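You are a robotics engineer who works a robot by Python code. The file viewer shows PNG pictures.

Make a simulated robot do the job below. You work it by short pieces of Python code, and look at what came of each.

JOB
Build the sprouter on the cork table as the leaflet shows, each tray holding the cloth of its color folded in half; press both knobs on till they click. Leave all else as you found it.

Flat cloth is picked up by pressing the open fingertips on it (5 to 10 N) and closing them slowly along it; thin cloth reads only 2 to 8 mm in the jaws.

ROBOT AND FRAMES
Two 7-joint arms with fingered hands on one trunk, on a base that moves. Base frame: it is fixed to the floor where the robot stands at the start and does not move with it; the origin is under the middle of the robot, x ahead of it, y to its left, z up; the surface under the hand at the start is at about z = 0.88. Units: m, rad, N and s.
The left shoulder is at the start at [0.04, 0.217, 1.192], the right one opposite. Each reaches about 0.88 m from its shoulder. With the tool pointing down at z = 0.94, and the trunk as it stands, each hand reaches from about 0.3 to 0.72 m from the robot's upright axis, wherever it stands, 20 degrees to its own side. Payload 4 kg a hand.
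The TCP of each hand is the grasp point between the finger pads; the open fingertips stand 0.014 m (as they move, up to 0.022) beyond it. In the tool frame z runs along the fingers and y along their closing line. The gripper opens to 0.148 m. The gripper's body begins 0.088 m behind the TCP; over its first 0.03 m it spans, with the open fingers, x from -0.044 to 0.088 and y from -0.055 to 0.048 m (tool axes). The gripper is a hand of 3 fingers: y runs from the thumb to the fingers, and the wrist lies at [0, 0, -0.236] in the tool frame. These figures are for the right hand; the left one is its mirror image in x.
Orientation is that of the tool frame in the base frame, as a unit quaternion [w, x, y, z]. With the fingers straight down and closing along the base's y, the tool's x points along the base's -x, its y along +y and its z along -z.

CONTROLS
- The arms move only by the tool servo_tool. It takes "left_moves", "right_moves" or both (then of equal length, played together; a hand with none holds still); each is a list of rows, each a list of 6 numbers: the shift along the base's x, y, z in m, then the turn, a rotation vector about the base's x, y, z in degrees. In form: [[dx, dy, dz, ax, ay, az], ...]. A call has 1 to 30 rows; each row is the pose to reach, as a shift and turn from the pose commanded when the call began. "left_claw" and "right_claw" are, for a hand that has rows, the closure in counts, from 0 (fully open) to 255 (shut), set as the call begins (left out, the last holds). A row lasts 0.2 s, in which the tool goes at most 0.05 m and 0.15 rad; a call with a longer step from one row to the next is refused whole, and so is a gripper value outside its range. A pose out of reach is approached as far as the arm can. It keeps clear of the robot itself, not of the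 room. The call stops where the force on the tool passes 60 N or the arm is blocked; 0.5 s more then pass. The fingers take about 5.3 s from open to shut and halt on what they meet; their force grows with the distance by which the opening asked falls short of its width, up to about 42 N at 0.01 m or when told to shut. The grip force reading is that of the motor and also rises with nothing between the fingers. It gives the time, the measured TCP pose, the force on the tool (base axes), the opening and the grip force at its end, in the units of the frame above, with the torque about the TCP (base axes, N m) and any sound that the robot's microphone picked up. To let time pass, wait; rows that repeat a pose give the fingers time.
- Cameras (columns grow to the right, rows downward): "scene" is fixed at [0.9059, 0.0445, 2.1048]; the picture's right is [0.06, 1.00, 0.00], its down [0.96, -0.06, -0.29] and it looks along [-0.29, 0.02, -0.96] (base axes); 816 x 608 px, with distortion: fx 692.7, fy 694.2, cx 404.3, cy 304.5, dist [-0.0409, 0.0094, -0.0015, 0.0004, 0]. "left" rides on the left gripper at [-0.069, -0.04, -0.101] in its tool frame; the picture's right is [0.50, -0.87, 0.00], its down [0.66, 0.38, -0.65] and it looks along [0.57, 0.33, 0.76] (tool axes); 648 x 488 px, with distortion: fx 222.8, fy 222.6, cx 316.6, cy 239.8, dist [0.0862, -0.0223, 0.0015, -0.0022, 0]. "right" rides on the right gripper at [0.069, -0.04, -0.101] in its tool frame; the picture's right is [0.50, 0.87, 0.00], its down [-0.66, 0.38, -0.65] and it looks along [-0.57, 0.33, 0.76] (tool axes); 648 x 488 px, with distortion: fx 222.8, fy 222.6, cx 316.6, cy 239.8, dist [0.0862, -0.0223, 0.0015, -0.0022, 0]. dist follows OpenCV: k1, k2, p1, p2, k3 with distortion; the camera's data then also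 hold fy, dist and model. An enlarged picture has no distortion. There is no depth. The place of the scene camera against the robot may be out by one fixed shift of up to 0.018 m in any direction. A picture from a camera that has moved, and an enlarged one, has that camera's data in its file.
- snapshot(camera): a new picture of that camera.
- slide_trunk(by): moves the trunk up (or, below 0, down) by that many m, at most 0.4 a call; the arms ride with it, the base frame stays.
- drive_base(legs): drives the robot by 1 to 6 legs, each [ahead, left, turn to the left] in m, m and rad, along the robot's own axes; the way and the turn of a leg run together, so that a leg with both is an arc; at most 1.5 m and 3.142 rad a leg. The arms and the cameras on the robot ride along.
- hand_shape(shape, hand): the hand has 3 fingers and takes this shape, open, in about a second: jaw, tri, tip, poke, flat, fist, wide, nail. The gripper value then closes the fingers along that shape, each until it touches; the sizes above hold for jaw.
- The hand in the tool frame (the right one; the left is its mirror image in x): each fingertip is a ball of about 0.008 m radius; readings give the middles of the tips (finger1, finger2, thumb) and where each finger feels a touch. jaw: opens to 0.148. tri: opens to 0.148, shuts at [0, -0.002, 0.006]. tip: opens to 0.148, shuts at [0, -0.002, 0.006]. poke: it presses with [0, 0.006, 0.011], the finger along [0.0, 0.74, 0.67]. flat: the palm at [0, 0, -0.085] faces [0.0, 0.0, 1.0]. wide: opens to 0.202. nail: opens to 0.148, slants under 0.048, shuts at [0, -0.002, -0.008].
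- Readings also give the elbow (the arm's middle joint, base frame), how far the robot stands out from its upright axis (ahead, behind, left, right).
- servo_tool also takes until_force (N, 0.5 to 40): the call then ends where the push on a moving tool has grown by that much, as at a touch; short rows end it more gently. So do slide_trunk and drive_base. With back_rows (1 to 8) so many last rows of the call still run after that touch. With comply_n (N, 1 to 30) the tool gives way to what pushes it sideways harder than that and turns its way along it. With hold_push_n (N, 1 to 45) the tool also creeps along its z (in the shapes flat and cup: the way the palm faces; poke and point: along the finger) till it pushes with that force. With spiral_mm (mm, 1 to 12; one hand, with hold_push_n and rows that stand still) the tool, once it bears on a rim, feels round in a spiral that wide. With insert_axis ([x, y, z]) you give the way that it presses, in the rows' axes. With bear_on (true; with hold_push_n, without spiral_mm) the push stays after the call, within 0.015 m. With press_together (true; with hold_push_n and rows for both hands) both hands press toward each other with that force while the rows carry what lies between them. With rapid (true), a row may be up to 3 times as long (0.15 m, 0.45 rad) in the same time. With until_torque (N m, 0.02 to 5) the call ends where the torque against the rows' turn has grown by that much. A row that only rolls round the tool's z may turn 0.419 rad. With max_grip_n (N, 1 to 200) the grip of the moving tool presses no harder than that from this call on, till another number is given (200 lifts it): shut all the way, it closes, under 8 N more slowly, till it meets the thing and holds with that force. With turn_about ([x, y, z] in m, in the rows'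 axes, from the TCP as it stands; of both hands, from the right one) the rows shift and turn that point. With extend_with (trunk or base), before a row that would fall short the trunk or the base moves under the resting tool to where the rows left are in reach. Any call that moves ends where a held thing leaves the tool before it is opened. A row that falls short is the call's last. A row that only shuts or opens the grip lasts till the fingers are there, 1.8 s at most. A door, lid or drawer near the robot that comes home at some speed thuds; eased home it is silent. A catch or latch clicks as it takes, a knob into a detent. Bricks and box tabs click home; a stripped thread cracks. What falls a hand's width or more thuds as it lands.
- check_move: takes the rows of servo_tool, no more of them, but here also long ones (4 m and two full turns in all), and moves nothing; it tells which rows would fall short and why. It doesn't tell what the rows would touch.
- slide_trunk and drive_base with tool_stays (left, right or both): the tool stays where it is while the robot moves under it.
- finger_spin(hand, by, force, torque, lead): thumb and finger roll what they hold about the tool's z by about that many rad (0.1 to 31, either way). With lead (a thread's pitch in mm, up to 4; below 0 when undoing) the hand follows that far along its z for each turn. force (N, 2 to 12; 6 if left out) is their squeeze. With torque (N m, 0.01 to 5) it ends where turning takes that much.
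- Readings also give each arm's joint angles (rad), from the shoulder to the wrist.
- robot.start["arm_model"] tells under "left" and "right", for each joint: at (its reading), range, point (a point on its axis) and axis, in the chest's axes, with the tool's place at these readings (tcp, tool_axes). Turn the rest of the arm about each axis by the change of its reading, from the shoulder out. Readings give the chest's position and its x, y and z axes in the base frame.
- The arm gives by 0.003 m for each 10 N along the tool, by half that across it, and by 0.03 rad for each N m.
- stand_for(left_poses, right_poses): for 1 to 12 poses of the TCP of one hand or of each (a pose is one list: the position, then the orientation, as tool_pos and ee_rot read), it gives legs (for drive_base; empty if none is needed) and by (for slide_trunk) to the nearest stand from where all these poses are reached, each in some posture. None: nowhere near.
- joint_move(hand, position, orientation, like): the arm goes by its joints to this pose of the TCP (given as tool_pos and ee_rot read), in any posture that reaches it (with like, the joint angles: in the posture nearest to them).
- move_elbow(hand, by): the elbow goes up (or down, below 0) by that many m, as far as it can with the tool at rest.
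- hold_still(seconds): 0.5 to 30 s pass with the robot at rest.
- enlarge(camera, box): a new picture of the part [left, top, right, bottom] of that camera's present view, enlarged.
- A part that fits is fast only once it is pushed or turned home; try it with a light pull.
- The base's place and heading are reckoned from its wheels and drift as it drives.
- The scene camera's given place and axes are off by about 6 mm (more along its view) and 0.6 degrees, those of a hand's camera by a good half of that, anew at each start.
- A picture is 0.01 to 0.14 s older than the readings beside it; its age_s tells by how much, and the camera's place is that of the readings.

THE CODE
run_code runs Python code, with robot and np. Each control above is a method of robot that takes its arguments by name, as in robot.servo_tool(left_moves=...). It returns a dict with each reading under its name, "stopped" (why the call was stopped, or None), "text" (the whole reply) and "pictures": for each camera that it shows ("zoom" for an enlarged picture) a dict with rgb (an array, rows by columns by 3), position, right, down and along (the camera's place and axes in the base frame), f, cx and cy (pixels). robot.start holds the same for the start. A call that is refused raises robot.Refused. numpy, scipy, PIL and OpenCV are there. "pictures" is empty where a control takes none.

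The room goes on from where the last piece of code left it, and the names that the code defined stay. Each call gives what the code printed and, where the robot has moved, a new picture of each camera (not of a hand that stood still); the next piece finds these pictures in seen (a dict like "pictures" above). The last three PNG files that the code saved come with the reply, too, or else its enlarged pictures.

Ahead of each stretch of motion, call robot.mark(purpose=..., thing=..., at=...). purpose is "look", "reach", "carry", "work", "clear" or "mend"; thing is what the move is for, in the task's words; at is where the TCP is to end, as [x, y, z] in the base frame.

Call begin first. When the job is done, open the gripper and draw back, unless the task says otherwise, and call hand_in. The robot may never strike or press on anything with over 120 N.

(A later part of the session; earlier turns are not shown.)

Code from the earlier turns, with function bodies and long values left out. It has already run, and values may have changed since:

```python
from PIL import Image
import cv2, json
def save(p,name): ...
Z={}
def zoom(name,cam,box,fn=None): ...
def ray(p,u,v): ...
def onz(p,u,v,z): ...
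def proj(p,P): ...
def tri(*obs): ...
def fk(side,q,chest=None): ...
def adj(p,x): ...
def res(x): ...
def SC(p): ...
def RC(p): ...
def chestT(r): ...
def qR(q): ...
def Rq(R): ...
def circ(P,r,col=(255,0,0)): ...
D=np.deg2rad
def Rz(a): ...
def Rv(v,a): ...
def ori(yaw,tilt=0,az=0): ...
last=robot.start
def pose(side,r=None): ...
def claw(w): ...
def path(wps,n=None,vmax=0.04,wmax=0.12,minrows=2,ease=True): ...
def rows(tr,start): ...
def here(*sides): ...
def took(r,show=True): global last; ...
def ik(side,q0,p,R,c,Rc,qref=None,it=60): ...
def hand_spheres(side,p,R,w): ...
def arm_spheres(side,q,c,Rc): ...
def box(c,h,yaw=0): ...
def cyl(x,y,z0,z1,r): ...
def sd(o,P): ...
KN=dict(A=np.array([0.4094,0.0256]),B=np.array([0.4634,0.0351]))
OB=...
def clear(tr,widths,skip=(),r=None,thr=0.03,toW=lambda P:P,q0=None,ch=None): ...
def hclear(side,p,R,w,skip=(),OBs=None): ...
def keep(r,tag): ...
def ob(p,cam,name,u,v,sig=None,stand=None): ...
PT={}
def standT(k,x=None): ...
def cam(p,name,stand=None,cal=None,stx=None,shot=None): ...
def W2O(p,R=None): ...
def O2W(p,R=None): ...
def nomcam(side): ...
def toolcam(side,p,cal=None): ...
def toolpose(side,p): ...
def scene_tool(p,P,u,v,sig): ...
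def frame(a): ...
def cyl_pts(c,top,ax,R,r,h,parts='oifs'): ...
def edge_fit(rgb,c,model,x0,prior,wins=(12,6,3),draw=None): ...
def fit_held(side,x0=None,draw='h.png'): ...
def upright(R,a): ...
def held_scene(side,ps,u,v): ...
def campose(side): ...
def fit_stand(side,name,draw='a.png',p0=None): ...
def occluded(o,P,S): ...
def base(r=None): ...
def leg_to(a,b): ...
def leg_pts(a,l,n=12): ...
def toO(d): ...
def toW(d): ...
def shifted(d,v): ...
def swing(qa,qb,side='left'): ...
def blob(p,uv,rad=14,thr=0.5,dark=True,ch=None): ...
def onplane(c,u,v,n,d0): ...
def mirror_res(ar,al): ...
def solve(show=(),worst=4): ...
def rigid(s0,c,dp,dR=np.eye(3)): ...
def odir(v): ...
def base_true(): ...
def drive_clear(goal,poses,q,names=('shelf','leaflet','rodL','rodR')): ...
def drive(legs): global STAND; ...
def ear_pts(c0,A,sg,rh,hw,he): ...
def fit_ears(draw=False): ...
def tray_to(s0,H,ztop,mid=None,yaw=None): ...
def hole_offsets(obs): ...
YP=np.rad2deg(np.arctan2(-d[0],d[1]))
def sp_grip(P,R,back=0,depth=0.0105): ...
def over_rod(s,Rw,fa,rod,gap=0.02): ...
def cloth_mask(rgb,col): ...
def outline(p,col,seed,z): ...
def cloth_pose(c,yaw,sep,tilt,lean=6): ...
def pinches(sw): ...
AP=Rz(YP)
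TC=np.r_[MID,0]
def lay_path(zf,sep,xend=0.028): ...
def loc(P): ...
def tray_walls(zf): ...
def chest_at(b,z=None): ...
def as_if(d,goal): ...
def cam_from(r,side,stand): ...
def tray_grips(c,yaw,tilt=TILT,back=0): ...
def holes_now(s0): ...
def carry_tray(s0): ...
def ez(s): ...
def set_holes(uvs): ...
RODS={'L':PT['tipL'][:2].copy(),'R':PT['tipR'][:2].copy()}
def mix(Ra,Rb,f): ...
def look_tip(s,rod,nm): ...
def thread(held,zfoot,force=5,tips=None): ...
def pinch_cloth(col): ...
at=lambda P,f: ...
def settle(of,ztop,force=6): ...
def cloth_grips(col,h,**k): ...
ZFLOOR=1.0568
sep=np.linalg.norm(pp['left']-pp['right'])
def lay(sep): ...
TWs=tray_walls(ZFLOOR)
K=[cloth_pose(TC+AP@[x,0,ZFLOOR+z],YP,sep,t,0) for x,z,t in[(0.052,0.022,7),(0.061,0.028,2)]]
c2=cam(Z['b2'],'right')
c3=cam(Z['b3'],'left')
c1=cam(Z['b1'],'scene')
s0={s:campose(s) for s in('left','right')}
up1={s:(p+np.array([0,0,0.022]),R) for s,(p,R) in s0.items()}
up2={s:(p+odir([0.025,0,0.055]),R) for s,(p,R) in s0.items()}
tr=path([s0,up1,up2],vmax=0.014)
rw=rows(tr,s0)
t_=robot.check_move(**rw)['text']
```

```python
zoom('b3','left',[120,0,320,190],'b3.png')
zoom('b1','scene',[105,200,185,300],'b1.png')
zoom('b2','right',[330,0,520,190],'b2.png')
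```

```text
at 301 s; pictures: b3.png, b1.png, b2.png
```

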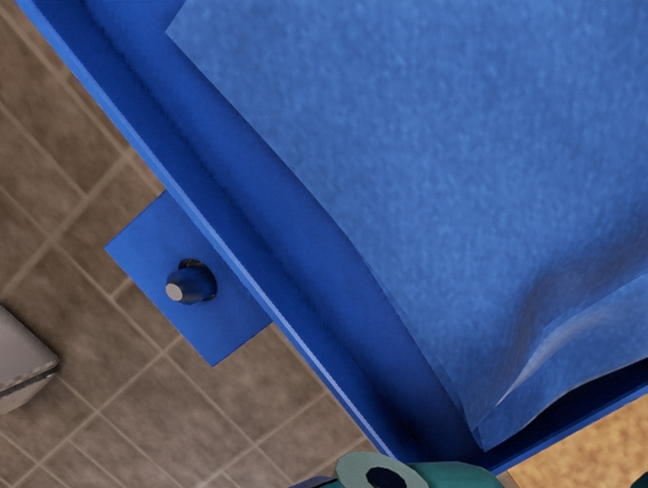

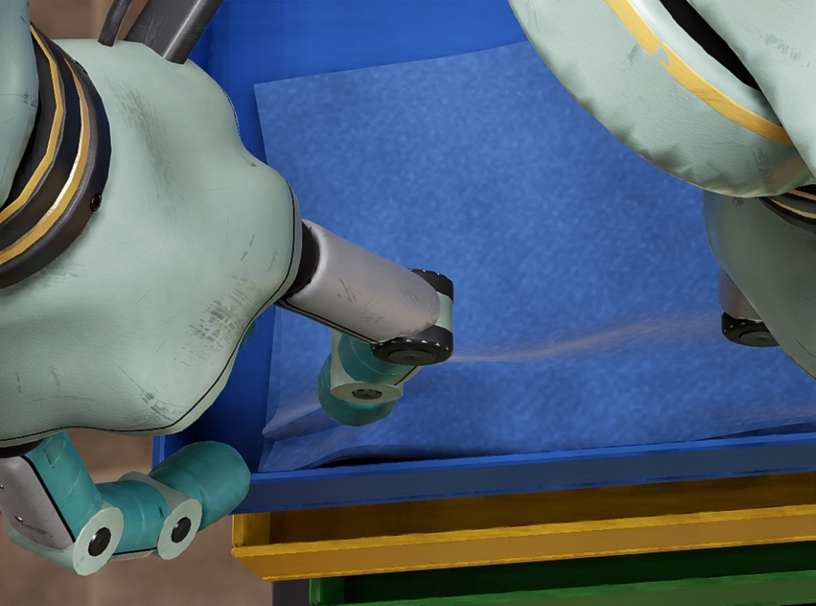

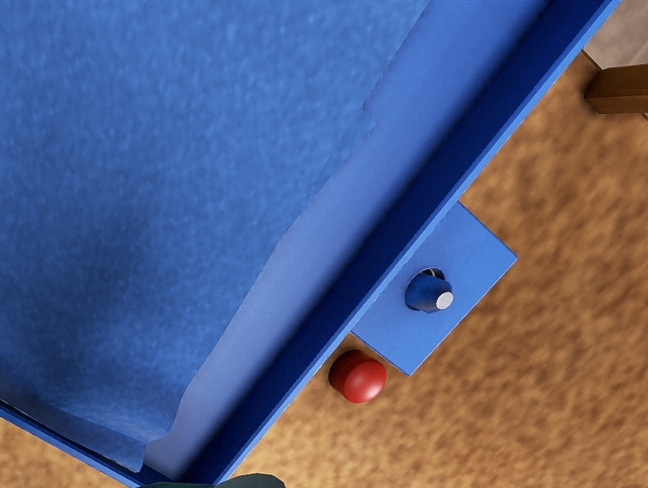

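```python
for k,o in OB.items(): print(k,[np.round(a,4).tolist() if not isinstance(a,str) else a for a in (o if isinstance(o,(list,tuple)) else o.values())])
print({k:np.round(v,4).tolist() for k,v in PT.items()})
print(base_true(), RODS, KN)
```

```text
shelf ['box', [0.4, 0.25, 1.195], [0.099, 0.224, 0.0075], [[0.998, -0.0628, 0.0], [0.0628, 0.998, 0.0], [0.0, 0.0, 1.0]]]
post1 ['box', [0.318, 0.036, 1.03], [0.011, 0.011, 0.15], [[0.998, -0.0628, 0.0], [0.0628, 0.998, 0.0], [0.0, 0.0, 1.0]]]
post2 ['box', [0.2915, 0.4583, 1.03], [0.011, 0.011, 0.15], [[0.998, -0.0628, 0.0], [0.0628, 0.998, 0.0], [0.0, 0.0, 1.0]]]
leaflet ['box', [0.408, 0.25, 1.327], [0.004, 0.215, 0.152], [[0.8175, -0.0628, -0.5724], [0.0514, 0.998, -0.036], [0.5736, 0.0, 0.8192]]]
table ['box', [0.563, 0.033, 0.442], [0.25, 0.46, 0.442], [[0.998, -0.0628, 0.0], [0.0628, 0.998, 0.0], [0.0, 0.0, 1.0]]]
plate ['box', [0.443, -0.243, 0.89], [0.085, 0.187, 0.007], [[0.9998, -0.0209, 0.0], [0.0209, 0.9998, 0.0], [0.0, 0.0, 1.0]]]
rodR ['cyl', [0.4515, -0.406], 0.89, 1.074, 0.004]
rodL ['cyl', [0.4436, -0.074], 0.89, 1.074, 0.004]
knA ['cyl', [0.4094, 0.0256], 0.884, 0.905, 0.012]
knB ['cyl', [0.4634, 0.0351], 0.884, 0.905, 0.012]
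built ['box', [0.4476, -0.24, 1.012], [0.0815, 0.145, 0.067], [[0.9997, -0.0238, 0.0], [0.0238, 0.9997, 0.0], [0.0, 0.0, 1.0]]]
spacerL ['cyl', [0.4437, -0.0741], 0.9, 1.054, 0.01]
spacerR ['cyl', [0.4514, -0.4061], 0.9, 1.054, 0.01]
ears ['box', [0.4476, -0.24, 1.002], [0.018, 0.1815, 0.057], [[0.9997, -0.0238, 0.0], [0.0238, 0.9997, 0.0], [0.0, 0.0, 1.0]]]
{'A': [0.3752, 0.0012, 0.9316], 'Afoot': [0.3752, 0.0011, 0.8817], 'B': [0.4699, -0.0081, 0.9317], 'C': [0.6125, -0.1037, 0.9316], 'D': [0.7309, -0.102, 0.9317], 'E': [0.6049, 0.1894, 0.9316], 'baseL': [0.4436, -0.0742, 0.8963], 'baseR': [0.4514, -0.4061, 0.8964], 'earL': [0.4175, 0.1013, 0.9345], 'g2': [0.5541, -0.1391, 0.8824], 'g3': [0.8057, -0.131, 0.8826], 'pl_fL': [0.5268, -0.054, 0.8962], 'pl_nL': [0.3592, -0.0577, 0.8963], 'tipL': [0.4436, -0.0741, 1.0743], 'tipR': [0.4515, -0.4061, 1.0743], 'tr_fL': [0.4974, 0.1276, 0.9533], 'tr_nR': [0.3156, 0.4084, 0.9533], 'y1': [0.5466, -0.0886, 0.8828], 'y2': [0.5359, 0.1603, 0.8829], 'y4': [0.7985, -0.0794, 0.8828], 'g1': [0.5648, -0.3886, 0.8827], 'pl_fR': [0.5352, -0.4218, 0.8963], 'b1': [0.5274, 0.2113, 0.8826], 'b2': [0.5163, 0.4593, 0.8826], 'b3': [0.7674, 0.4689, 0.8826], 'y3': [0.7872, 0.1686, 0.8827], 'g4': [0.8168, -0.379, 0.8824], 'F': [0.6958, 0.1931, 0.9316], 'earR': [0.396, 0.4327, 0.9345], 'tr_fR': [0.4782, 0.4171, 0.9532], 'pl_nR': [0.3677, -0.4259, 0.8964], 'knA': [0.4128, 0.0261, 0.9016], 'knB': [0.467, 0.0351, 0.9013]}
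[ 1.1295 -0.096  -3.0794] {'L': array([ 0.4437, -0.0741]), 'R': array([ 0.4514, -0.4061])} {'A': array([0.4128, 0.026 ]), 'B': array([0.4672, 0.035 ])}
at 301 s; pictures: none, as the robot has not moved
```

```python
save(Z['l10_kn'],'a.png')
zoom('b2','right',[415,128,455,168],'b2.png')
zoom('b1','scene',[600,40,700,140],'b1.png')
```

```text
at 301 s; pictures: a.png, b2.png, b1.png
```

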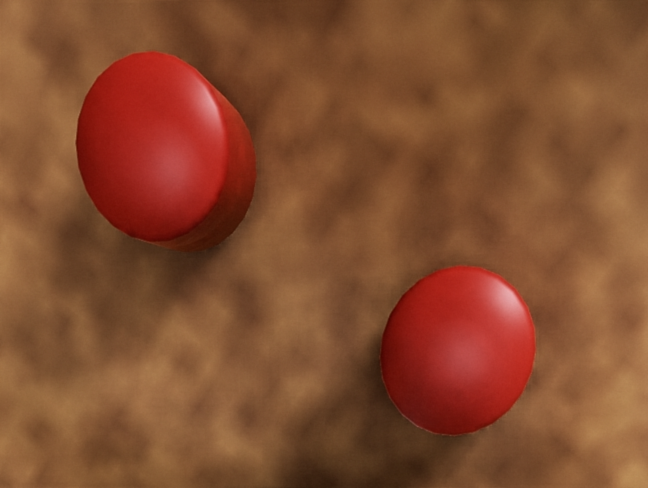

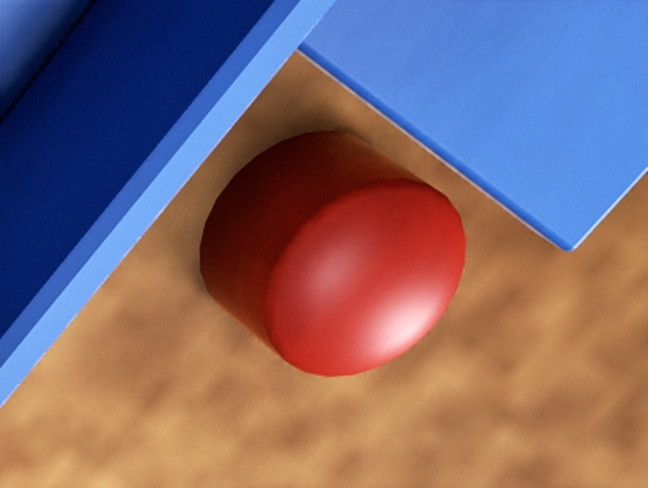

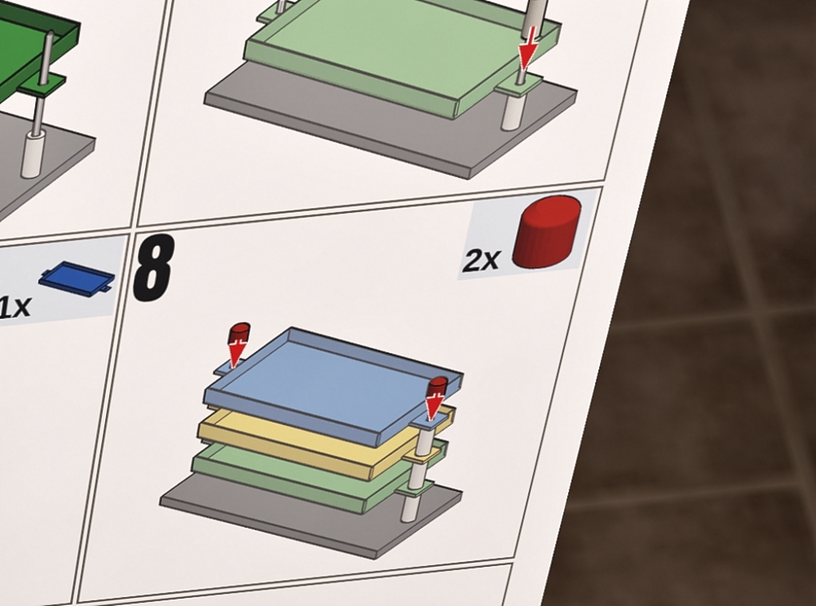

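```python
c=cam(Z['b2'],'right'); P0=PT['knB']; print(proj(c,P0))
Pk=onz(c,365,277,0.902); print(Pk)
def kn_model(c,top,ax,R,h): return cyl_pts(c,top,ax,R,0.004,h,'ofs')
x,q=edge_fit(Z['b2']['rgb'],c,lambda x:kn_model(c,np.r_[x[:2],0.8815+x[3]],np.array([0,0,-1.]),x[2],x[3]),np.r_[Pk[:2],0.012,0.0205],lambda x:[0],wins=(25,12,5,3),draw='a.png'); print(x,q)
goal=np.array([1.12,-0.02,D(160)]); ch=chest_at(goal)
qL=np.array(last['left_joint angles'])
OB['knA']=('cyl',PT['knA'][:2],0.881,0.902,0.012); OB['knB']=('cyl',PT['knB'][:2],0.881,0.902,0.012)
def evalg(kn,yaw,tilt,az,w=0.036,ch=ch,skip=()):
    R=ori(yaw,tilt,az); g=sp_grip(PT[kn],R,depth=0.006); q,e=ik('left',qL,*g,*ch,it=150); b={}
    for P,rad,n in hand_spheres('left',*g,w)+arm_spheres('left',q,*ch):
        for k,o in OB.items():
            if k in (kn,'table')+tuple(skip): continue
            d=sd(o,P)-rad
            if d<b.get(k,(0.04,))[0]: b[k]=(round(float(d),3),n)
    return min([v[0] for v in b.values()]+[0.04]),round(e,4),q.round(2),b
for kn,skip in(('knB',()),('knA',('knB',))):
    res=[]
    for yaw in range(100,261,20):
        for tilt in(10,12,15):
            for az in(-30,-45,-60,-75):
                m,e,q,b=evalg(kn,yaw,tilt,az,skip=skip)
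                if e<0.001: res.append((m,yaw,tilt,az,q,b))
    res.sort(key=lambda t:-t[0])
    for t in res[:8]: print(kn,t)
    for t in [t for t in res if t[2]==12][:5]: print('  12:',kn,t)
```

```text
[372.8513 270.0653]
[0.4682 0.0345 0.902 ]
[0.4684 0.0346 0.0118 0.0207] (0.27, 0.95)
knB (0.02, 100, 15, -60, array([ 1.43,  0.5 , -1.81,  1.22, -1.91,  1.15, -2.19]), {'ears': (0.02, 'palm'), 'shelf': (0.022, 'body236'), 'leaflet': (0.038, 'body236'), 'rodL': (0.033, 'fk'), 'built': (0.025, 'forearm'), 'spacerL': (0.027, 'fk'), 'plate': (0.035, 'fk'), 'knA': (0.027, 'ftip')})
knB (0.019, 120, 15, -60, array([ 1.41,  0.51, -1.78,  1.22, -1.94,  1.17, -1.85]), {'ears': (0.022, 'palm'), 'shelf': (0.022, 'body236'), 'leaflet': (0.038, 'body236'), 'rodL': (0.036, 'body236'), 'built': (0.024, 'forearm'), 'spacerL': (0.031, 'fk'), 'plate': (0.03, 'fk'), 'knA': (0.019, 'ftip')})
knB (0.019, 200, 15, -60, array([ 1.35,  0.51, -1.65,  1.22, -2.04,  1.26, -0.49]), {'ears': (0.025, 'palm'), 'shelf': (0.022, 'body236'), 'leaflet': (0.038, 'body236'), 'rodL': (0.036, 'body236'), 'built': (0.02, 'forearm'), 'spacerL': (0.033, 'palm'), 'knA': (0.019, 'ftip')})
knB (0.019, 220, 15, -60, array([ 1.33,  0.51, -1.62,  1.22, -2.07,  1.28, -0.15]), {'ears': (0.02, 'palm'), 'shelf': (0.022, 'body236'), 'leaflet': (0.038, 'body236'), 'rodL': (0.033, 'fk'), 'built': (0.019, 'forearm'), 'spacerL': (0.027, 'fk'), 'plate': (0.035, 'fk'), 'knA': (0.027, 'ftip')})
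knB (0.018, 200, 15, -75, array([ 1.34,  0.5 , -1.63,  1.15, -1.95,  1.28, -0.6 ]), {'spacerL': (0.029, 'palm'), 'ears': (0.018, 'body190'), 'rodL': (0.024, 'body236'), 'shelf': (0.025, 'body236'), 'built': (0.018, 'forearm'), 'knA': (0.018, 'fd')})
knB (0.017, 100, 15, -75, array([ 1.41,  0.49, -1.77,  1.15, -1.82,  1.19, -2.31]), {'spacerL': (0.025, 'fk'), 'ears': (0.017, 'palm'), 'rodL': (0.024, 'body236'), 'shelf': (0.025, 'body236'), 'built': (0.022, 'forearm'), 'plate': (0.033, 'fk'), 'knA': (0.027, 'ftip')})
knB (0.017, 120, 15, -75, array([ 1.4 ,  0.5 , -1.75,  1.15, -1.85,  1.21, -1.97]), {'spacerL': (0.029, 'fk'), 'ears': (0.017, 'palm'), 'rodL': (0.024, 'body236'), 'shelf': (0.025, 'body236'), 'built': (0.021, 'forearm'), 'plate': (0.029, 'fk'), 'knA': (0.017, 'fd')})
knB (0.017, 220, 15, -75, array([ 1.33,  0.5 , -1.61,  1.15, -1.98,  1.3 , -0.25]), {'spacerL': (0.025, 'fk'), 'ears': (0.017, 'palm'), 'rodL': (0.024, 'body236'), 'shelf': (0.025, 'body236'), 'built': (0.017, 'forearm'), 'plate': (0.033, 'fk'), 'knA': (0.027, 'ftip')})
  12: knB (0.015, 100, 12, -75, array([ 1.42,  0.46, -1.8 ,  1.1 , -1.83,  1.24, -2.33]), {'ears': (0.022, 'palm'), 'spacerL': (0.027, 'fk'), 'rodL': (0.032, 'body236'), 'shelf': (0.015, 'body236'), 'leaflet': (0.035, 'body236'), 'plate': (0.036, 'fk'), 'knA': (0.027, 'ftip'), 'built': (0.029, 'forearm')})
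  12: knB (0.015, 120, 12, -75, array([ 1.41,  0.46, -1.77,  1.1 , -1.85,  1.26, -1.99]), {'ears': (0.021, 'palm'), 'spacerL': (0.03, 'fk'), 'rodL': (0.032, 'body236'), 'shelf': (0.015, 'body236'), 'leaflet': (0.035, 'body236'), 'plate': (0.032, 'fk'), 'knA': (0.017, 'fd'), 'built': (0.028, 'forearm')})
  12: knB (0.015, 200, 12, -75, array([ 1.36,  0.47, -1.66,  1.1 , -1.96,  1.33, -0.61]), {'ears': (0.027, 'body190'), 'spacerL': (0.034, 'palm'), 'rodL': (0.032, 'body236'), 'shelf': (0.015, 'body236'), 'leaflet': (0.035, 'body236'), 'knA': (0.018, 'fd'), 'built': (0.025, 'forearm')})
  12: knB (0.015, 220, 12, -75, array([ 1.35,  0.47, -1.63,  1.1 , -1.98,  1.35, -0.27]), {'ears': (0.022, 'palm'), 'spacerL': (0.027, 'fk'), 'rodL': (0.032, 'body236'), 'shelf': (0.015, 'body236'), 'leaflet': (0.035, 'body236'), 'plate': (0.036, 'fk'), 'knA': (0.027, 'thumbtip'), 'built': (0.024, 'forearm')})
  12: knB (0.015, 240, 12, -75, array([ 1.34,  0.47, -1.6 ,  1.1 , -2.01,  1.37,  0.07]), {'ears': (0.018, 'cam'), 'spacerL': (0.03, 'fk'), 'rodL': (0.032, 'body236'), 'shelf': (0.015, 'body236'), 'leaflet': (0.035, 'body236'), 'plate': (0.032, 'fk'), 'knA': (0.017, 'thumbd'), 'built': (0.023, 'forearm')})
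knA (0.018, 100, 12, -75, array([ 1.39,  0.32, -1.76,  0.67, -1.72,  1.32, -2.69]), {'rodL': (0.021, 'body236'), 'spacerL': (0.025, 'palm'), 'ears': (0.018, 'body190'), 'shelf': (0.018, 'body236'), 'built': (0.029, 'forearm'), 'plate': (0.032, 'fd')})
knA (0.018, 160, 12, -75, array([ 1.38,  0.32, -1.69,  0.67, -1.79,  1.35, -1.64]), {'rodL': (0.021, 'body236'), 'spacerL': (0.025, 'palm'), 'ears': (0.018, 'body190'), 'shelf': (0.018, 'body236'), 'built': (0.028, 'forearm'), 'post1': (0.023, 'cam'), 'plate': (0.036, 'fk')})
knA (0.018, 220, 12, -75, array([ 1.36,  0.33, -1.62,  0.67, -1.86,  1.38, -0.61]), {'rodL': (0.021, 'body236'), 'spacerL': (0.025, 'palm'), 'ears': (0.018, 'body190'), 'shelf': (0.018, 'body236'), 'built': (0.027, 'forearm'), 'post1': (0.018, 'cam'), 'plate': (0.032, 'fd')})
knA (0.016, 100, 12, -60, array([ 1.41,  0.35, -1.78,  0.78, -1.78,  1.27, -2.56]), {'spacerL': (0.027, 'palm'), 'ears': (0.018, 'palm'), 'rodL': (0.022, 'body236'), 'shelf': (0.016, 'body236'), 'built': (0.03, 'forearm'), 'plate': (0.033, 'fd')})
knA (0.016, 140, 12, -60, array([ 1.39,  0.36, -1.73,  0.78, -1.83,  1.29, -1.87]), {'spacerL': (0.019, 'fk'), 'ears': (0.016, 'palm'), 'rodL': (0.022, 'body236'), 'shelf': (0.016, 'body236'), 'built': (0.029, 'forearm'), 'plate': (0.03, 'fk'), 'post1': (0.022, 'fk')})
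knA (0.016, 160, 12, -60, array([ 1.38,  0.36, -1.71,  0.78, -1.85,  1.3 , -1.52]), {'spacerL': (0.027, 'palm'), 'ears': (0.018, 'palm'), 'rodL': (0.022, 'body236'), 'shelf': (0.016, 'body236'), 'built': (0.029, 'forearm'), 'post1': (0.027, 'fk'), 'plate': (0.036, 'fk')})
knA (0.016, 220, 12, -60, array([ 1.36,  0.36, -1.63,  0.78, -1.93,  1.34, -0.49]), {'spacerL': (0.027, 'palm'), 'ears': (0.018, 'palm'), 'rodL': (0.022, 'body236'), 'shelf': (0.016, 'body236'), 'built': (0.027, 'forearm'), 'post1': (0.018, 'cam'), 'plate': (0.033, 'fd')})
knA (0.016, 260, 12, -60, array([ 1.34,  0.36, -1.58,  0.78, -1.98,  1.37,  0.2 ]), {'spacerL': (0.019, 'fk'), 'ears': (0.016, 'palm'), 'rodL': (0.022, 'body236'), 'shelf': (0.016, 'body236'), 'built': (0.022, 'cam'), 'plate': (0.03, 'fk'), 'post1': (0.022, 'thumbk')})
  12: knA (0.018, 100, 12, -75, array([ 1.39,  0.32, -1.76,  0.67, -1.72,  1.32, -2.69]), {'rodL': (0.021, 'body236'), 'spacerL': (0.025, 'palm'), 'ears': (0.018, 'body190'), 'shelf': (0.018, 'body236'), 'built': (0.029, 'forearm'), 'plate': (0.032, 'fd')})
  12: knA (0.018, 160, 12, -75, array([ 1.38,  0.32, -1.69,  0.67, -1.79,  1.35, -1.64]), {'rodL': (0.021, 'body236'), 'spacerL': (0.025, 'palm'), 'ears': (0.018, 'body190'), 'shelf': (0.018, 'body236'), 'built': (0.028, 'forearm'), 'post1': (0.023, 'cam'), 'plate': (0.036, 'fk')})
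  12: knA (0.018, 220, 12, -75, array([ 1.36,  0.33, -1.62,  0.67, -1.86,  1.38, -0.61]), {'rodL': (0.021, 'body236'), 'spacerL': (0.025, 'palm'), 'ears': (0.018, 'body190'), 'shelf': (0.018, 'body236'), 'built': (0.027, 'forearm'), 'post1': (0.018, 'cam'), 'plate': (0.032, 'fd')})
  12: knA (0.016, 100, 12, -60, array([ 1.41,  0.35, -1.78,  0.78, -1.78,  1.27, -2.56]), {'spacerL': (0.027, 'palm'), 'ears': (0.018, 'palm'), 'rodL': (0.022, 'body236'), 'shelf': (0.016, 'body236'), 'built': (0.03, 'forearm'), 'plate': (0.033, 'fd')})
  12: knA (0.016, 140, 12, -60, array([ 1.39,  0.36, -1.73,  0.78, -1.83,  1.29, -1.87]), {'spacerL': (0.019, 'fk'), 'ears': (0.016, 'palm'), 'rodL': (0.022, 'body236'), 'shelf': (0.016, 'body236'), 'built': (0.029, 'forearm'), 'plate': (0.03, 'fk'), 'post1': (0.022, 'fk')})
at 301 s; pictures: a.png
```

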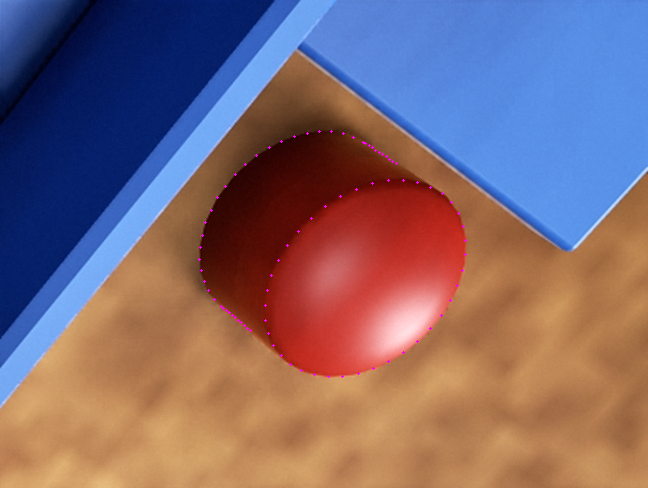

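```python
def overlay(name,box,fn,sides=('left','right'),camn='scene'):
    p=zoom(name,camn,box,fn); c=cam(p,camn); im=p['rgb'].copy(); c0,Rc0=chestT(last)
    for s in sides:
        q=np.array(last[s+'_joint angles']); t,Rt,pts,ax=fk(s,q); W=np.array([O2W(Rc0@x+c0) for x in pts]); A=np.array([O2W(Rc0@x+c0+0.05*(Rc0@a)) for x,a in zip(pts,ax)])
        for P,rad in [(W[5],0.056)]+[(W[3]+(W[5]-W[3])*u,0.05) for u in(0.25,0.5,0.75)]+[(W[3],0.08)]:
            uv=proj(c,P); dd=(P-c['position'])@c['along']; cv2.circle(im,(int(uv[0]),int(uv[1])),int(c['f']*rad/dd),(255,0,255),1); cv2.circle(im,(int(uv[0]),int(uv[1])),3,(255,0,255),-1)
        a,b=proj(c,W[5]),proj(c,A[5]); cv2.line(im,tuple(map(int,a)),tuple(map(int,b)),(255,255,0),2)
        print(s,'wrist',W[5],'j6 axis',(A[5]-W[5])/0.05,'forearm',(W[5]-W[3])/np.linalg.norm(W[5]-W[3]),np.linalg.norm(W[5]-W[3]))
    Image.fromarray(im).save(fn)
overlay('b1',[130,110,430,335],'b1.png',('right',))
overlay('b2',[0,120,200,320],'b2.png',('left',))
save(Z['s_arm'],'b3.png')
```

```text
right wrist [ 0.5466 -0.1451  1.3884] j6 axis [ 0.2951 -0.804  -0.5162] forearm [-0.6663 -0.7457 -0.0032] 0.2793736282686034
left wrist [ 0.5495 -0.3299  1.3882] j6 axis [-0.0194 -0.8625  0.5056] forearm [-0.8598  0.5097  0.0299] 0.2793622781812997
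at 301 s; pictures: b1.png, b2.png, b3.png
```

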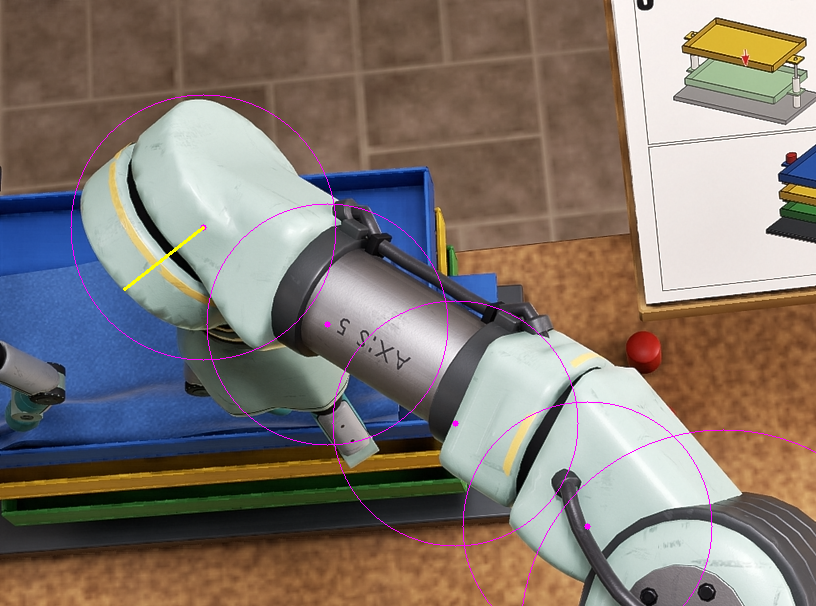

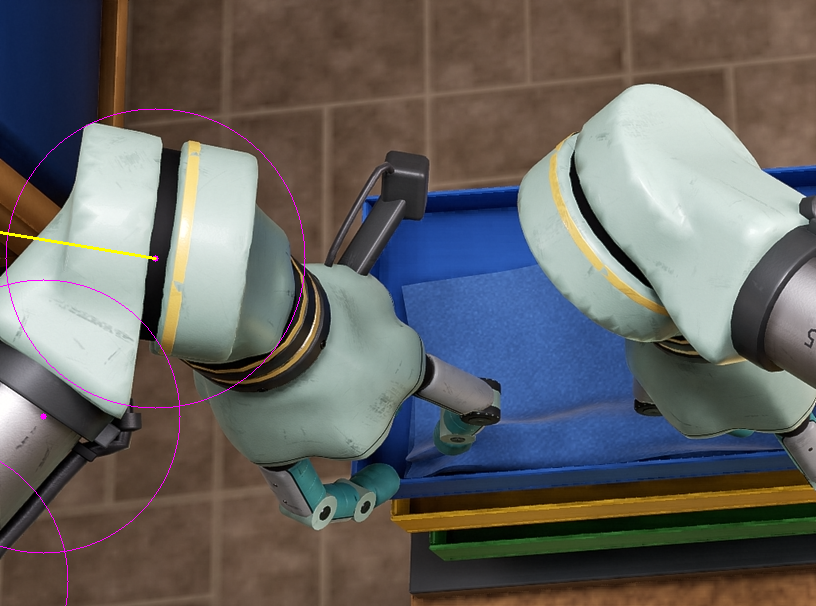

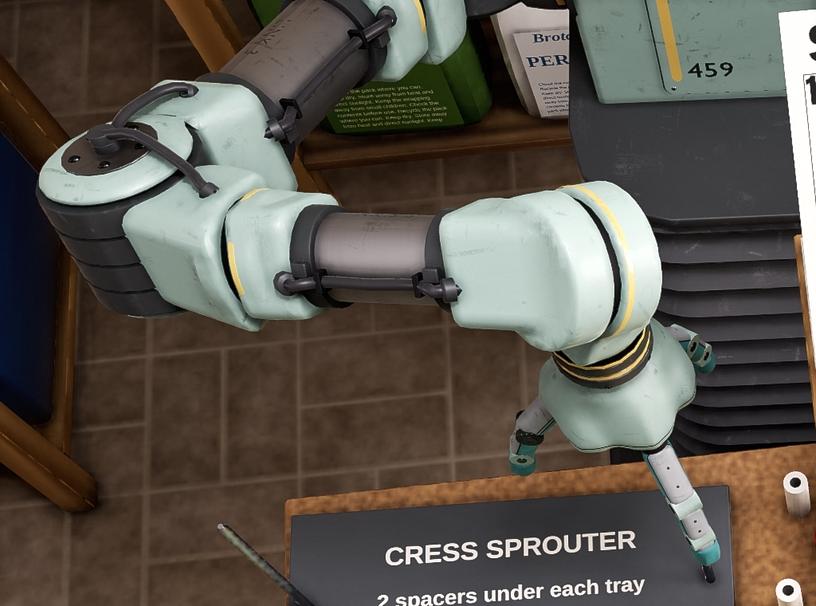

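```python
def arm_spheres(side,q,c,Rc):
    _,_,pts,ax=fk(side,q); W=(Rc@pts.T).T+c; a6=Rc@ax[5]; S=[(W[3],0.075,'elbow')]
    for u in(0.25,0.5,0.75): S.append((W[1]+(W[3]-W[1])*u,0.06,'upper'))
    S.append(((W[3]+W[4])/2,0.058,'forearm0')); S.append((W[4],0.052,'forearm0'))
    for u in(0.2,0.4,0.6,0.75): S.append((W[4]+(W[5]-W[4])*u,0.044,'forearm'))
    _,e1,e2=frame(a6)
    for h in(-0.031,0,0.031):
        for t in np.arange(0,360,30): S.append((W[5]+h*a6+0.035*(np.cos(D(t))*e1+np.sin(D(t))*e2),0.009,'wrist'))
    return S
_hs=hand_spheres
def hand_spheres(side,p,R,w): return [s for s in _hs(side,p,R,w) if s[2]!='body236']
def sdv(o,P):
    if o[0]=='box':
        q=np.abs((P-o[1])@o[3])-o[2]
    else: q=np.stack([np.linalg.norm(P[:,:2]-o[1],axis=1)-o[4],np.abs(P[:,2]-(o[2]+o[3])/2)-(o[3]-o[2])/2],1)
    return np.linalg.norm(np.maximum(q,0),axis=1)+np.minimum(q.max(1),0)
def clr(g,q,ch,w,skip=(),thr=0.04,side='left',W=lambda P:P):
    S=hand_spheres(side,*g,w)+arm_spheres(side,q,*ch); P=np.array([W(s[0]) for s in S]); r=np.array([s[1] for s in S]); b={}
    for k,o in OB.items():
        if k in skip: continue
        d=sdv(o,P)-r; i=d.argmin()
        if d[i]<thr: b[k]=(round(float(d[i]),3),S[i][2])
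    return b
def evalg(kn,yaw,tilt,az,ch,w=0.036,skip=()):
    R=ori(yaw,tilt,az); g=sp_grip(PT[kn],R,depth=0.006); q,e=ik('left',qL,*g,*ch,it=150); b=clr(g,q,ch,w,(kn,'table')+tuple(skip))
    return min([v[0] for k,v in b.items() if k!='knA']+[0.04]),round(float(e),4),q.round(2),b
for goal in([1.12,-0.02,160],[1.12,0.03,155],[1.12,0.02,150],[1.12,-0.03,150]):
  for zc in(1.271,1.32):
    ch=chest_at(np.array([*goal[:2],D(goal[2])]),zc); sh=ch[0]+ch[1]@[0.0356,0.216,0]; print(goal,zc,'shoulder',sh.round(3),'to rodR',np.linalg.norm(sh[:2]-RODS['R']).round(3))
    for kn,skip in(('knB',()),('knA',('knB',))):
        res=[]
        for yaw in (160,220):
            for tilt in(10,12):
                for az in(-45,-60,-75,-90):
                    m,e,q,b=evalg(kn,yaw,tilt,az,ch,skip=skip)
                    if e<0.001: res.append((m,yaw,tilt,az,q[3],{k:v for k,v in b.items() if v[0]<0.03}))
        res.sort(key=lambda t:-t[0])
        for t in res[:1]: print('   ',kn,t)
```

```text
[1.12, -0.02, 160] 1.271 shoulder [ 1.008 -0.209  1.271] to rodR 0.591
    knB (0.024, 160, 12, -60, np.float64(1.17), {'shelf': (0.025, 'wrist'), 'knA': (0.006, 'fd'), 'ears': (0.024, 'palm')})
    knA (0.022, 160, 10, -60, np.float64(0.72), {'shelf': (0.023, 'wrist'), 'post1': (0.026, 'fk'), 'ears': (0.022, 'palm')})
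[1.12, -0.02, 160] 1.32 shoulder [ 1.008 -0.209  1.32 ] to rodR 0.591
    knB (0.024, 160, 12, -60, np.float64(1.07), {'shelf': (0.025, 'wrist'), 'knA': (0.006, 'fd'), 'ears': (0.024, 'palm')})
    knA (0.022, 160, 10, -60, np.float64(0.53), {'shelf': (0.023, 'wrist'), 'post1': (0.026, 'fk'), 'ears': (0.022, 'palm')})
[1.12, 0.03, 155] 1.271 shoulder [ 0.992 -0.149  1.271] to rodR 0.599
    knB (0.024, 160, 12, -60, np.float64(1.37), {'shelf': (0.025, 'wrist'), 'knA': (0.006, 'fd'), 'ears': (0.024, 'palm')})
    knA (0.022, 160, 10, -60, np.float64(1.02), {'shelf': (0.023, 'wrist'), 'post1': (0.026, 'fk'), 'ears': (0.022, 'palm')})
[1.12, 0.03, 155] 1.32 shoulder [ 0.992 -0.149  1.32 ] to rodR 0.599
    knB (0.024, 160, 12, -60, np.float64(1.29), {'shelf': (0.025, 'wrist'), 'knA': (0.006, 'fd'), 'ears': (0.024, 'palm')})
    knA (0.022, 160, 10, -60, np.float64(0.91), {'shelf': (0.023, 'wrist'), 'post1': (0.026, 'fk'), 'ears': (0.022, 'palm')})
[1.12, 0.02, 150] 1.271 shoulder [ 0.977 -0.147  1.271] to rodR 0.586
    knB (0.024, 160, 12, -60, np.float64(1.45), {'shelf': (0.025, 'wrist'), 'knA': (0.006, 'fd'), 'ears': (0.024, 'palm')})
    knA (0.022, 160, 10, -60, np.float64(1.13), {'shelf': (0.023, 'wrist'), 'post1': (0.026, 'fk'), 'ears': (0.022, 'palm')})
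[1.12, 0.02, 150] 1.32 shoulder [ 0.977 -0.147  1.32 ] to rodR 0.586
    knB (0.024, 160, 12, -60, np.float64(1.37), {'shelf': (0.025, 'wrist'), 'knA': (0.006, 'fd'), 'ears': (0.024, 'palm')})
    knA (0.022, 160, 10, -60, np.float64(1.03), {'shelf': (0.023, 'wrist'), 'post1': (0.026, 'fk'), 'ears': (0.022, 'palm')})
[1.12, -0.03, 150] 1.271 shoulder [ 0.977 -0.197  1.271] to rodR 0.566
    knB (0.024, 160, 12, -60, np.float64(1.37), {'shelf': (0.025, 'wrist'), 'knA': (0.006, 'fd'), 'ears': (0.024, 'palm')})
    knA (0.022, 160, 10, -60, np.float64(1.03), {'shelf': (0.022, 'wrist'), 'post1': (0.026, 'fk'), 'ears': (0.022, 'palm')})
[1.12, -0.03, 150] 1.32 shoulder [ 0.977 -0.197  1.32 ] to rodR 0.566
    knB (0.024, 160, 12, -60, np.float64(1.28), {'shelf': (0.025, 'wrist'), 'knA': (0.006, 'fd'), 'ears': (0.024, 'palm')})
    knA (0.022, 160, 10, -60, np.float64(0.91), {'shelf': (0.023, 'wrist'), 'post1': (0.026, 'fk'), 'ears': (0.022, 'palm')})
at 301 s; pictures: none, as the robot has not moved
```

```python
GOAL=np.array([1.127,0.0,D(154)])
RB=ori(220,12,-60)
s0={s:campose(s) for s in('left','right')}; sw=toW(s0)
endL=as_if({'left':(np.array([0.665,0.015,0.965]),RB)},GOAL)['left']
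b=base_true(); pR=np.r_[b[:2],1.14]+Rz(np.rad2deg(b[2]))@[0.40,-0.21,0]
end={'left':endL,'right':(pR,ori(25,0,0))}
mid={'left':(sw['left'][0]*0.35+endL[0]*0.65+[0.012,0,0.075],mix(sw['left'][1],endL[1],0.5)),'right':((sw['right'][0]+pR)/2+[0.02,-0.02,0],mix(sw['right'][1],end['right'][1],0.5))}
tr=path([s0,toO(mid),toO(end)],vmax=0.035,wmax=0.11); print(len(tr),endL[0],pR)
qs=clear(tr,{'left':0.036,'right':0.028},toW=O2W,thr=0.05)
print(robot.check_move(**rows(tr,s0))['text'].split('\n')[0])
l=drive_clear(GOAL,tr[-1],qs,names=('shelf','leaflet','rodL','rodR','built','ears','plate','table','knB'))
print(np.round([p[:2] for p in leg_pts(base_true(),l)][::3],3).tolist())
```

```text
14 [ 0.7203 -0.3109  0.965 ] [0.7172 0.0887 1.14  ]
left ik err 0.0001 q [ 1.45  0.88 -1.7   2.22 -2.37  1.54  0.52]
right ik err 0.0001 q [ 2.12  0.8  -1.93  2.12 -1.74  1.71 -1.24]
 clear: {}
every row is in reach
leg [ 0.021 -0.095 -0.516] {'shelf': (0.129, 'cam'), 'leaflet': (0.135, 'wrist'), 'rodL': (0.131, 'cam'), 'rodR': (0.196, 'cam'), 'built': (0.054, 'cam'), 'ears': (0.118, 'cam'), 'plate': (0.136, 'thumbtip'), 'table': (0.065, 'ftip'), 'knB': (0.179, 'thumbd')}
[[1.127, -0.088], [1.123, -0.064], [1.122, -0.04], [1.124, -0.016]]
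at 301 s; pictures: scene
```

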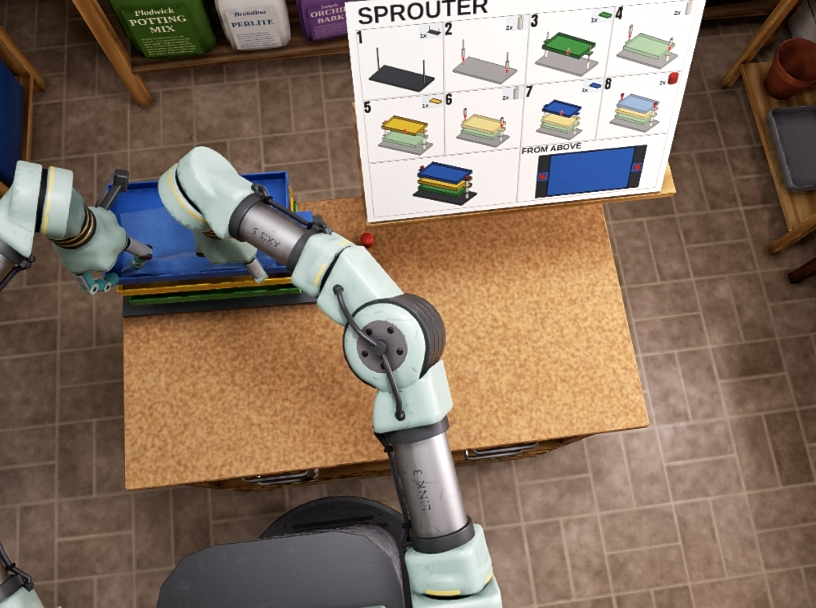

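```python
robot.mark(purpose='clear',thing='blue cloth',at=list(map(float,tr[-1]['left'][0])))
r=took(robot.servo_tool(**rows(tr,s0),left_claw=claw(0.036)))
zoom('b1','scene',[95,160,335,320],'b1.png')
```

```text
t 304.9 stopped: None
  left [0.7437, -0.3098, 0.9654] F [-0.6, -0.7, 1.0] M [0.11, -0.11, -0.03] w 0.0356 g 0.1
  right [0.7516, 0.0877, 1.1403] F [-0.2, -1.0, -0.4] M [0.19, -0.06, 0.01] w 0.0281 g 0.1
  | left joints allow a turn about the tool's z of: [4.014, -2.967]
  | right joints allow a turn about the tool's z of: [4.363, -1.745]
at 305 s; pictures: scene, right, left, b1.png
```

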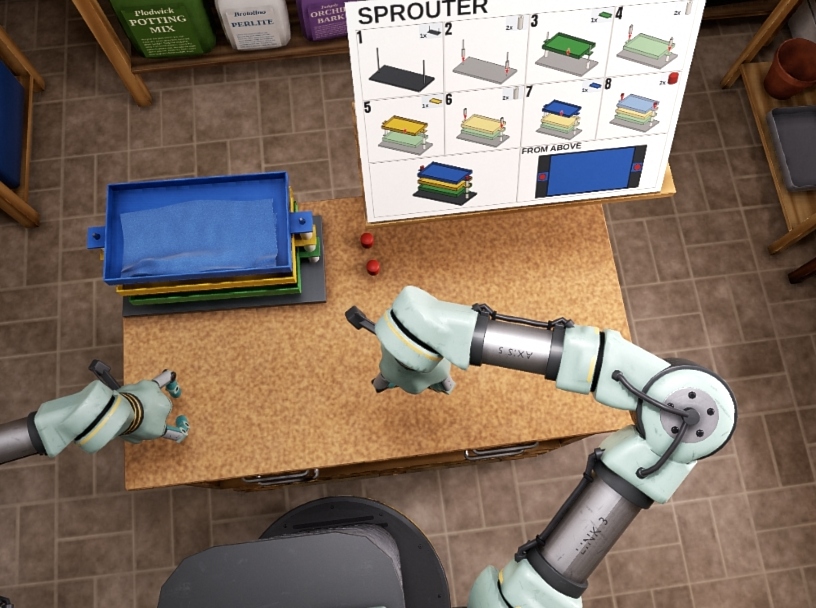

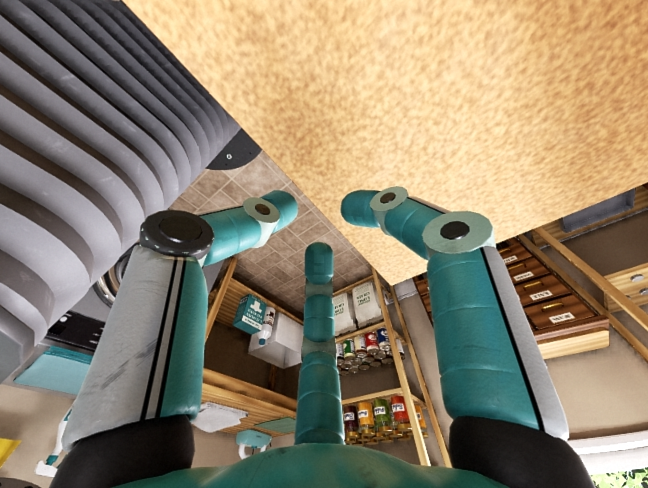

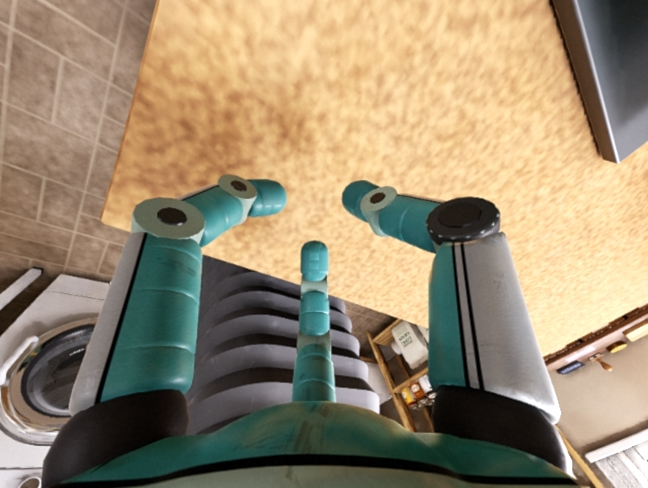

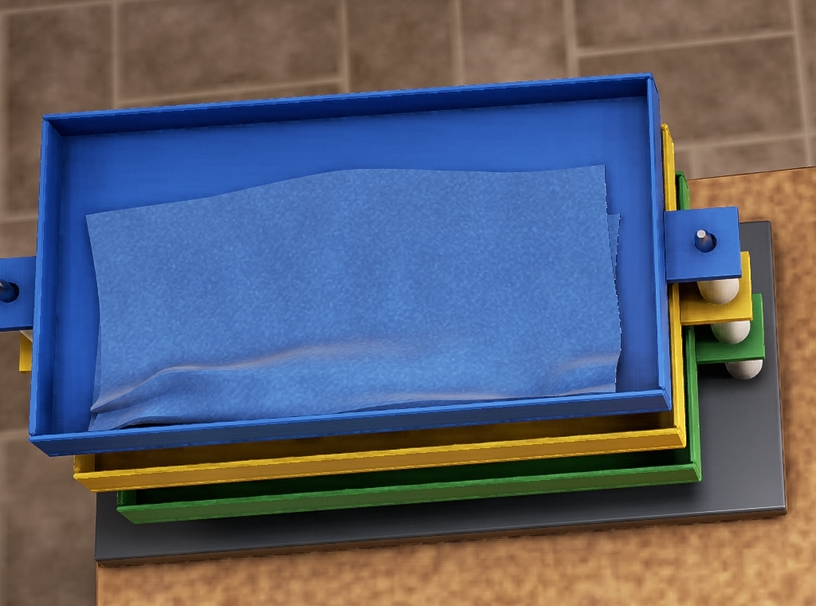

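```python
now={s:campose(s) for s in('left','right')}
l=drive_clear(GOAL,now,{s:np.array(last[s+'_joint angles']) for s in now},names=('shelf','leaflet','rodL','rodR','built','ears','plate','table','knB'))
robot.mark(purpose='reach',thing='red knob',at=list(map(float,W2O(np.array([0.665,0.015,0.965])))))
r=drive([l])
print(toW({'left':campose('left')})['left'][0])
```

```text
leg [ 0.021 -0.095 -0.516] {'shelf': (0.129, 'cam'), 'leaflet': (0.14, 'wrist'), 'rodL': (0.132, 'cam'), 'rodR': (0.197, 'cam'), 'built': (0.055, 'cam'), 'ears': (0.119, 'cam'), 'plate': (0.137, 'thumbtip'), 'table': (0.066, 'ftip'), 'knB': (0.18, 'thumbtip')}
t 307.0 stopped: None
  left [0.6973, 0.0124, 0.9652] F [-1.3, 0.1, 0.2] M [0.0, -0.2, -0.06] w 0.0356 g 0.1
  right [0.8975, 0.3555, 1.141] F [-1.0, -0.5, 0.2] M [0.07, -0.19, 0.01] w 0.0281 g 0.0
stand 8 [  1.1278  -0.0007 154.3887]
[0.6646 0.0108 0.9652]
at 307 s; pictures: scene, right, left
```

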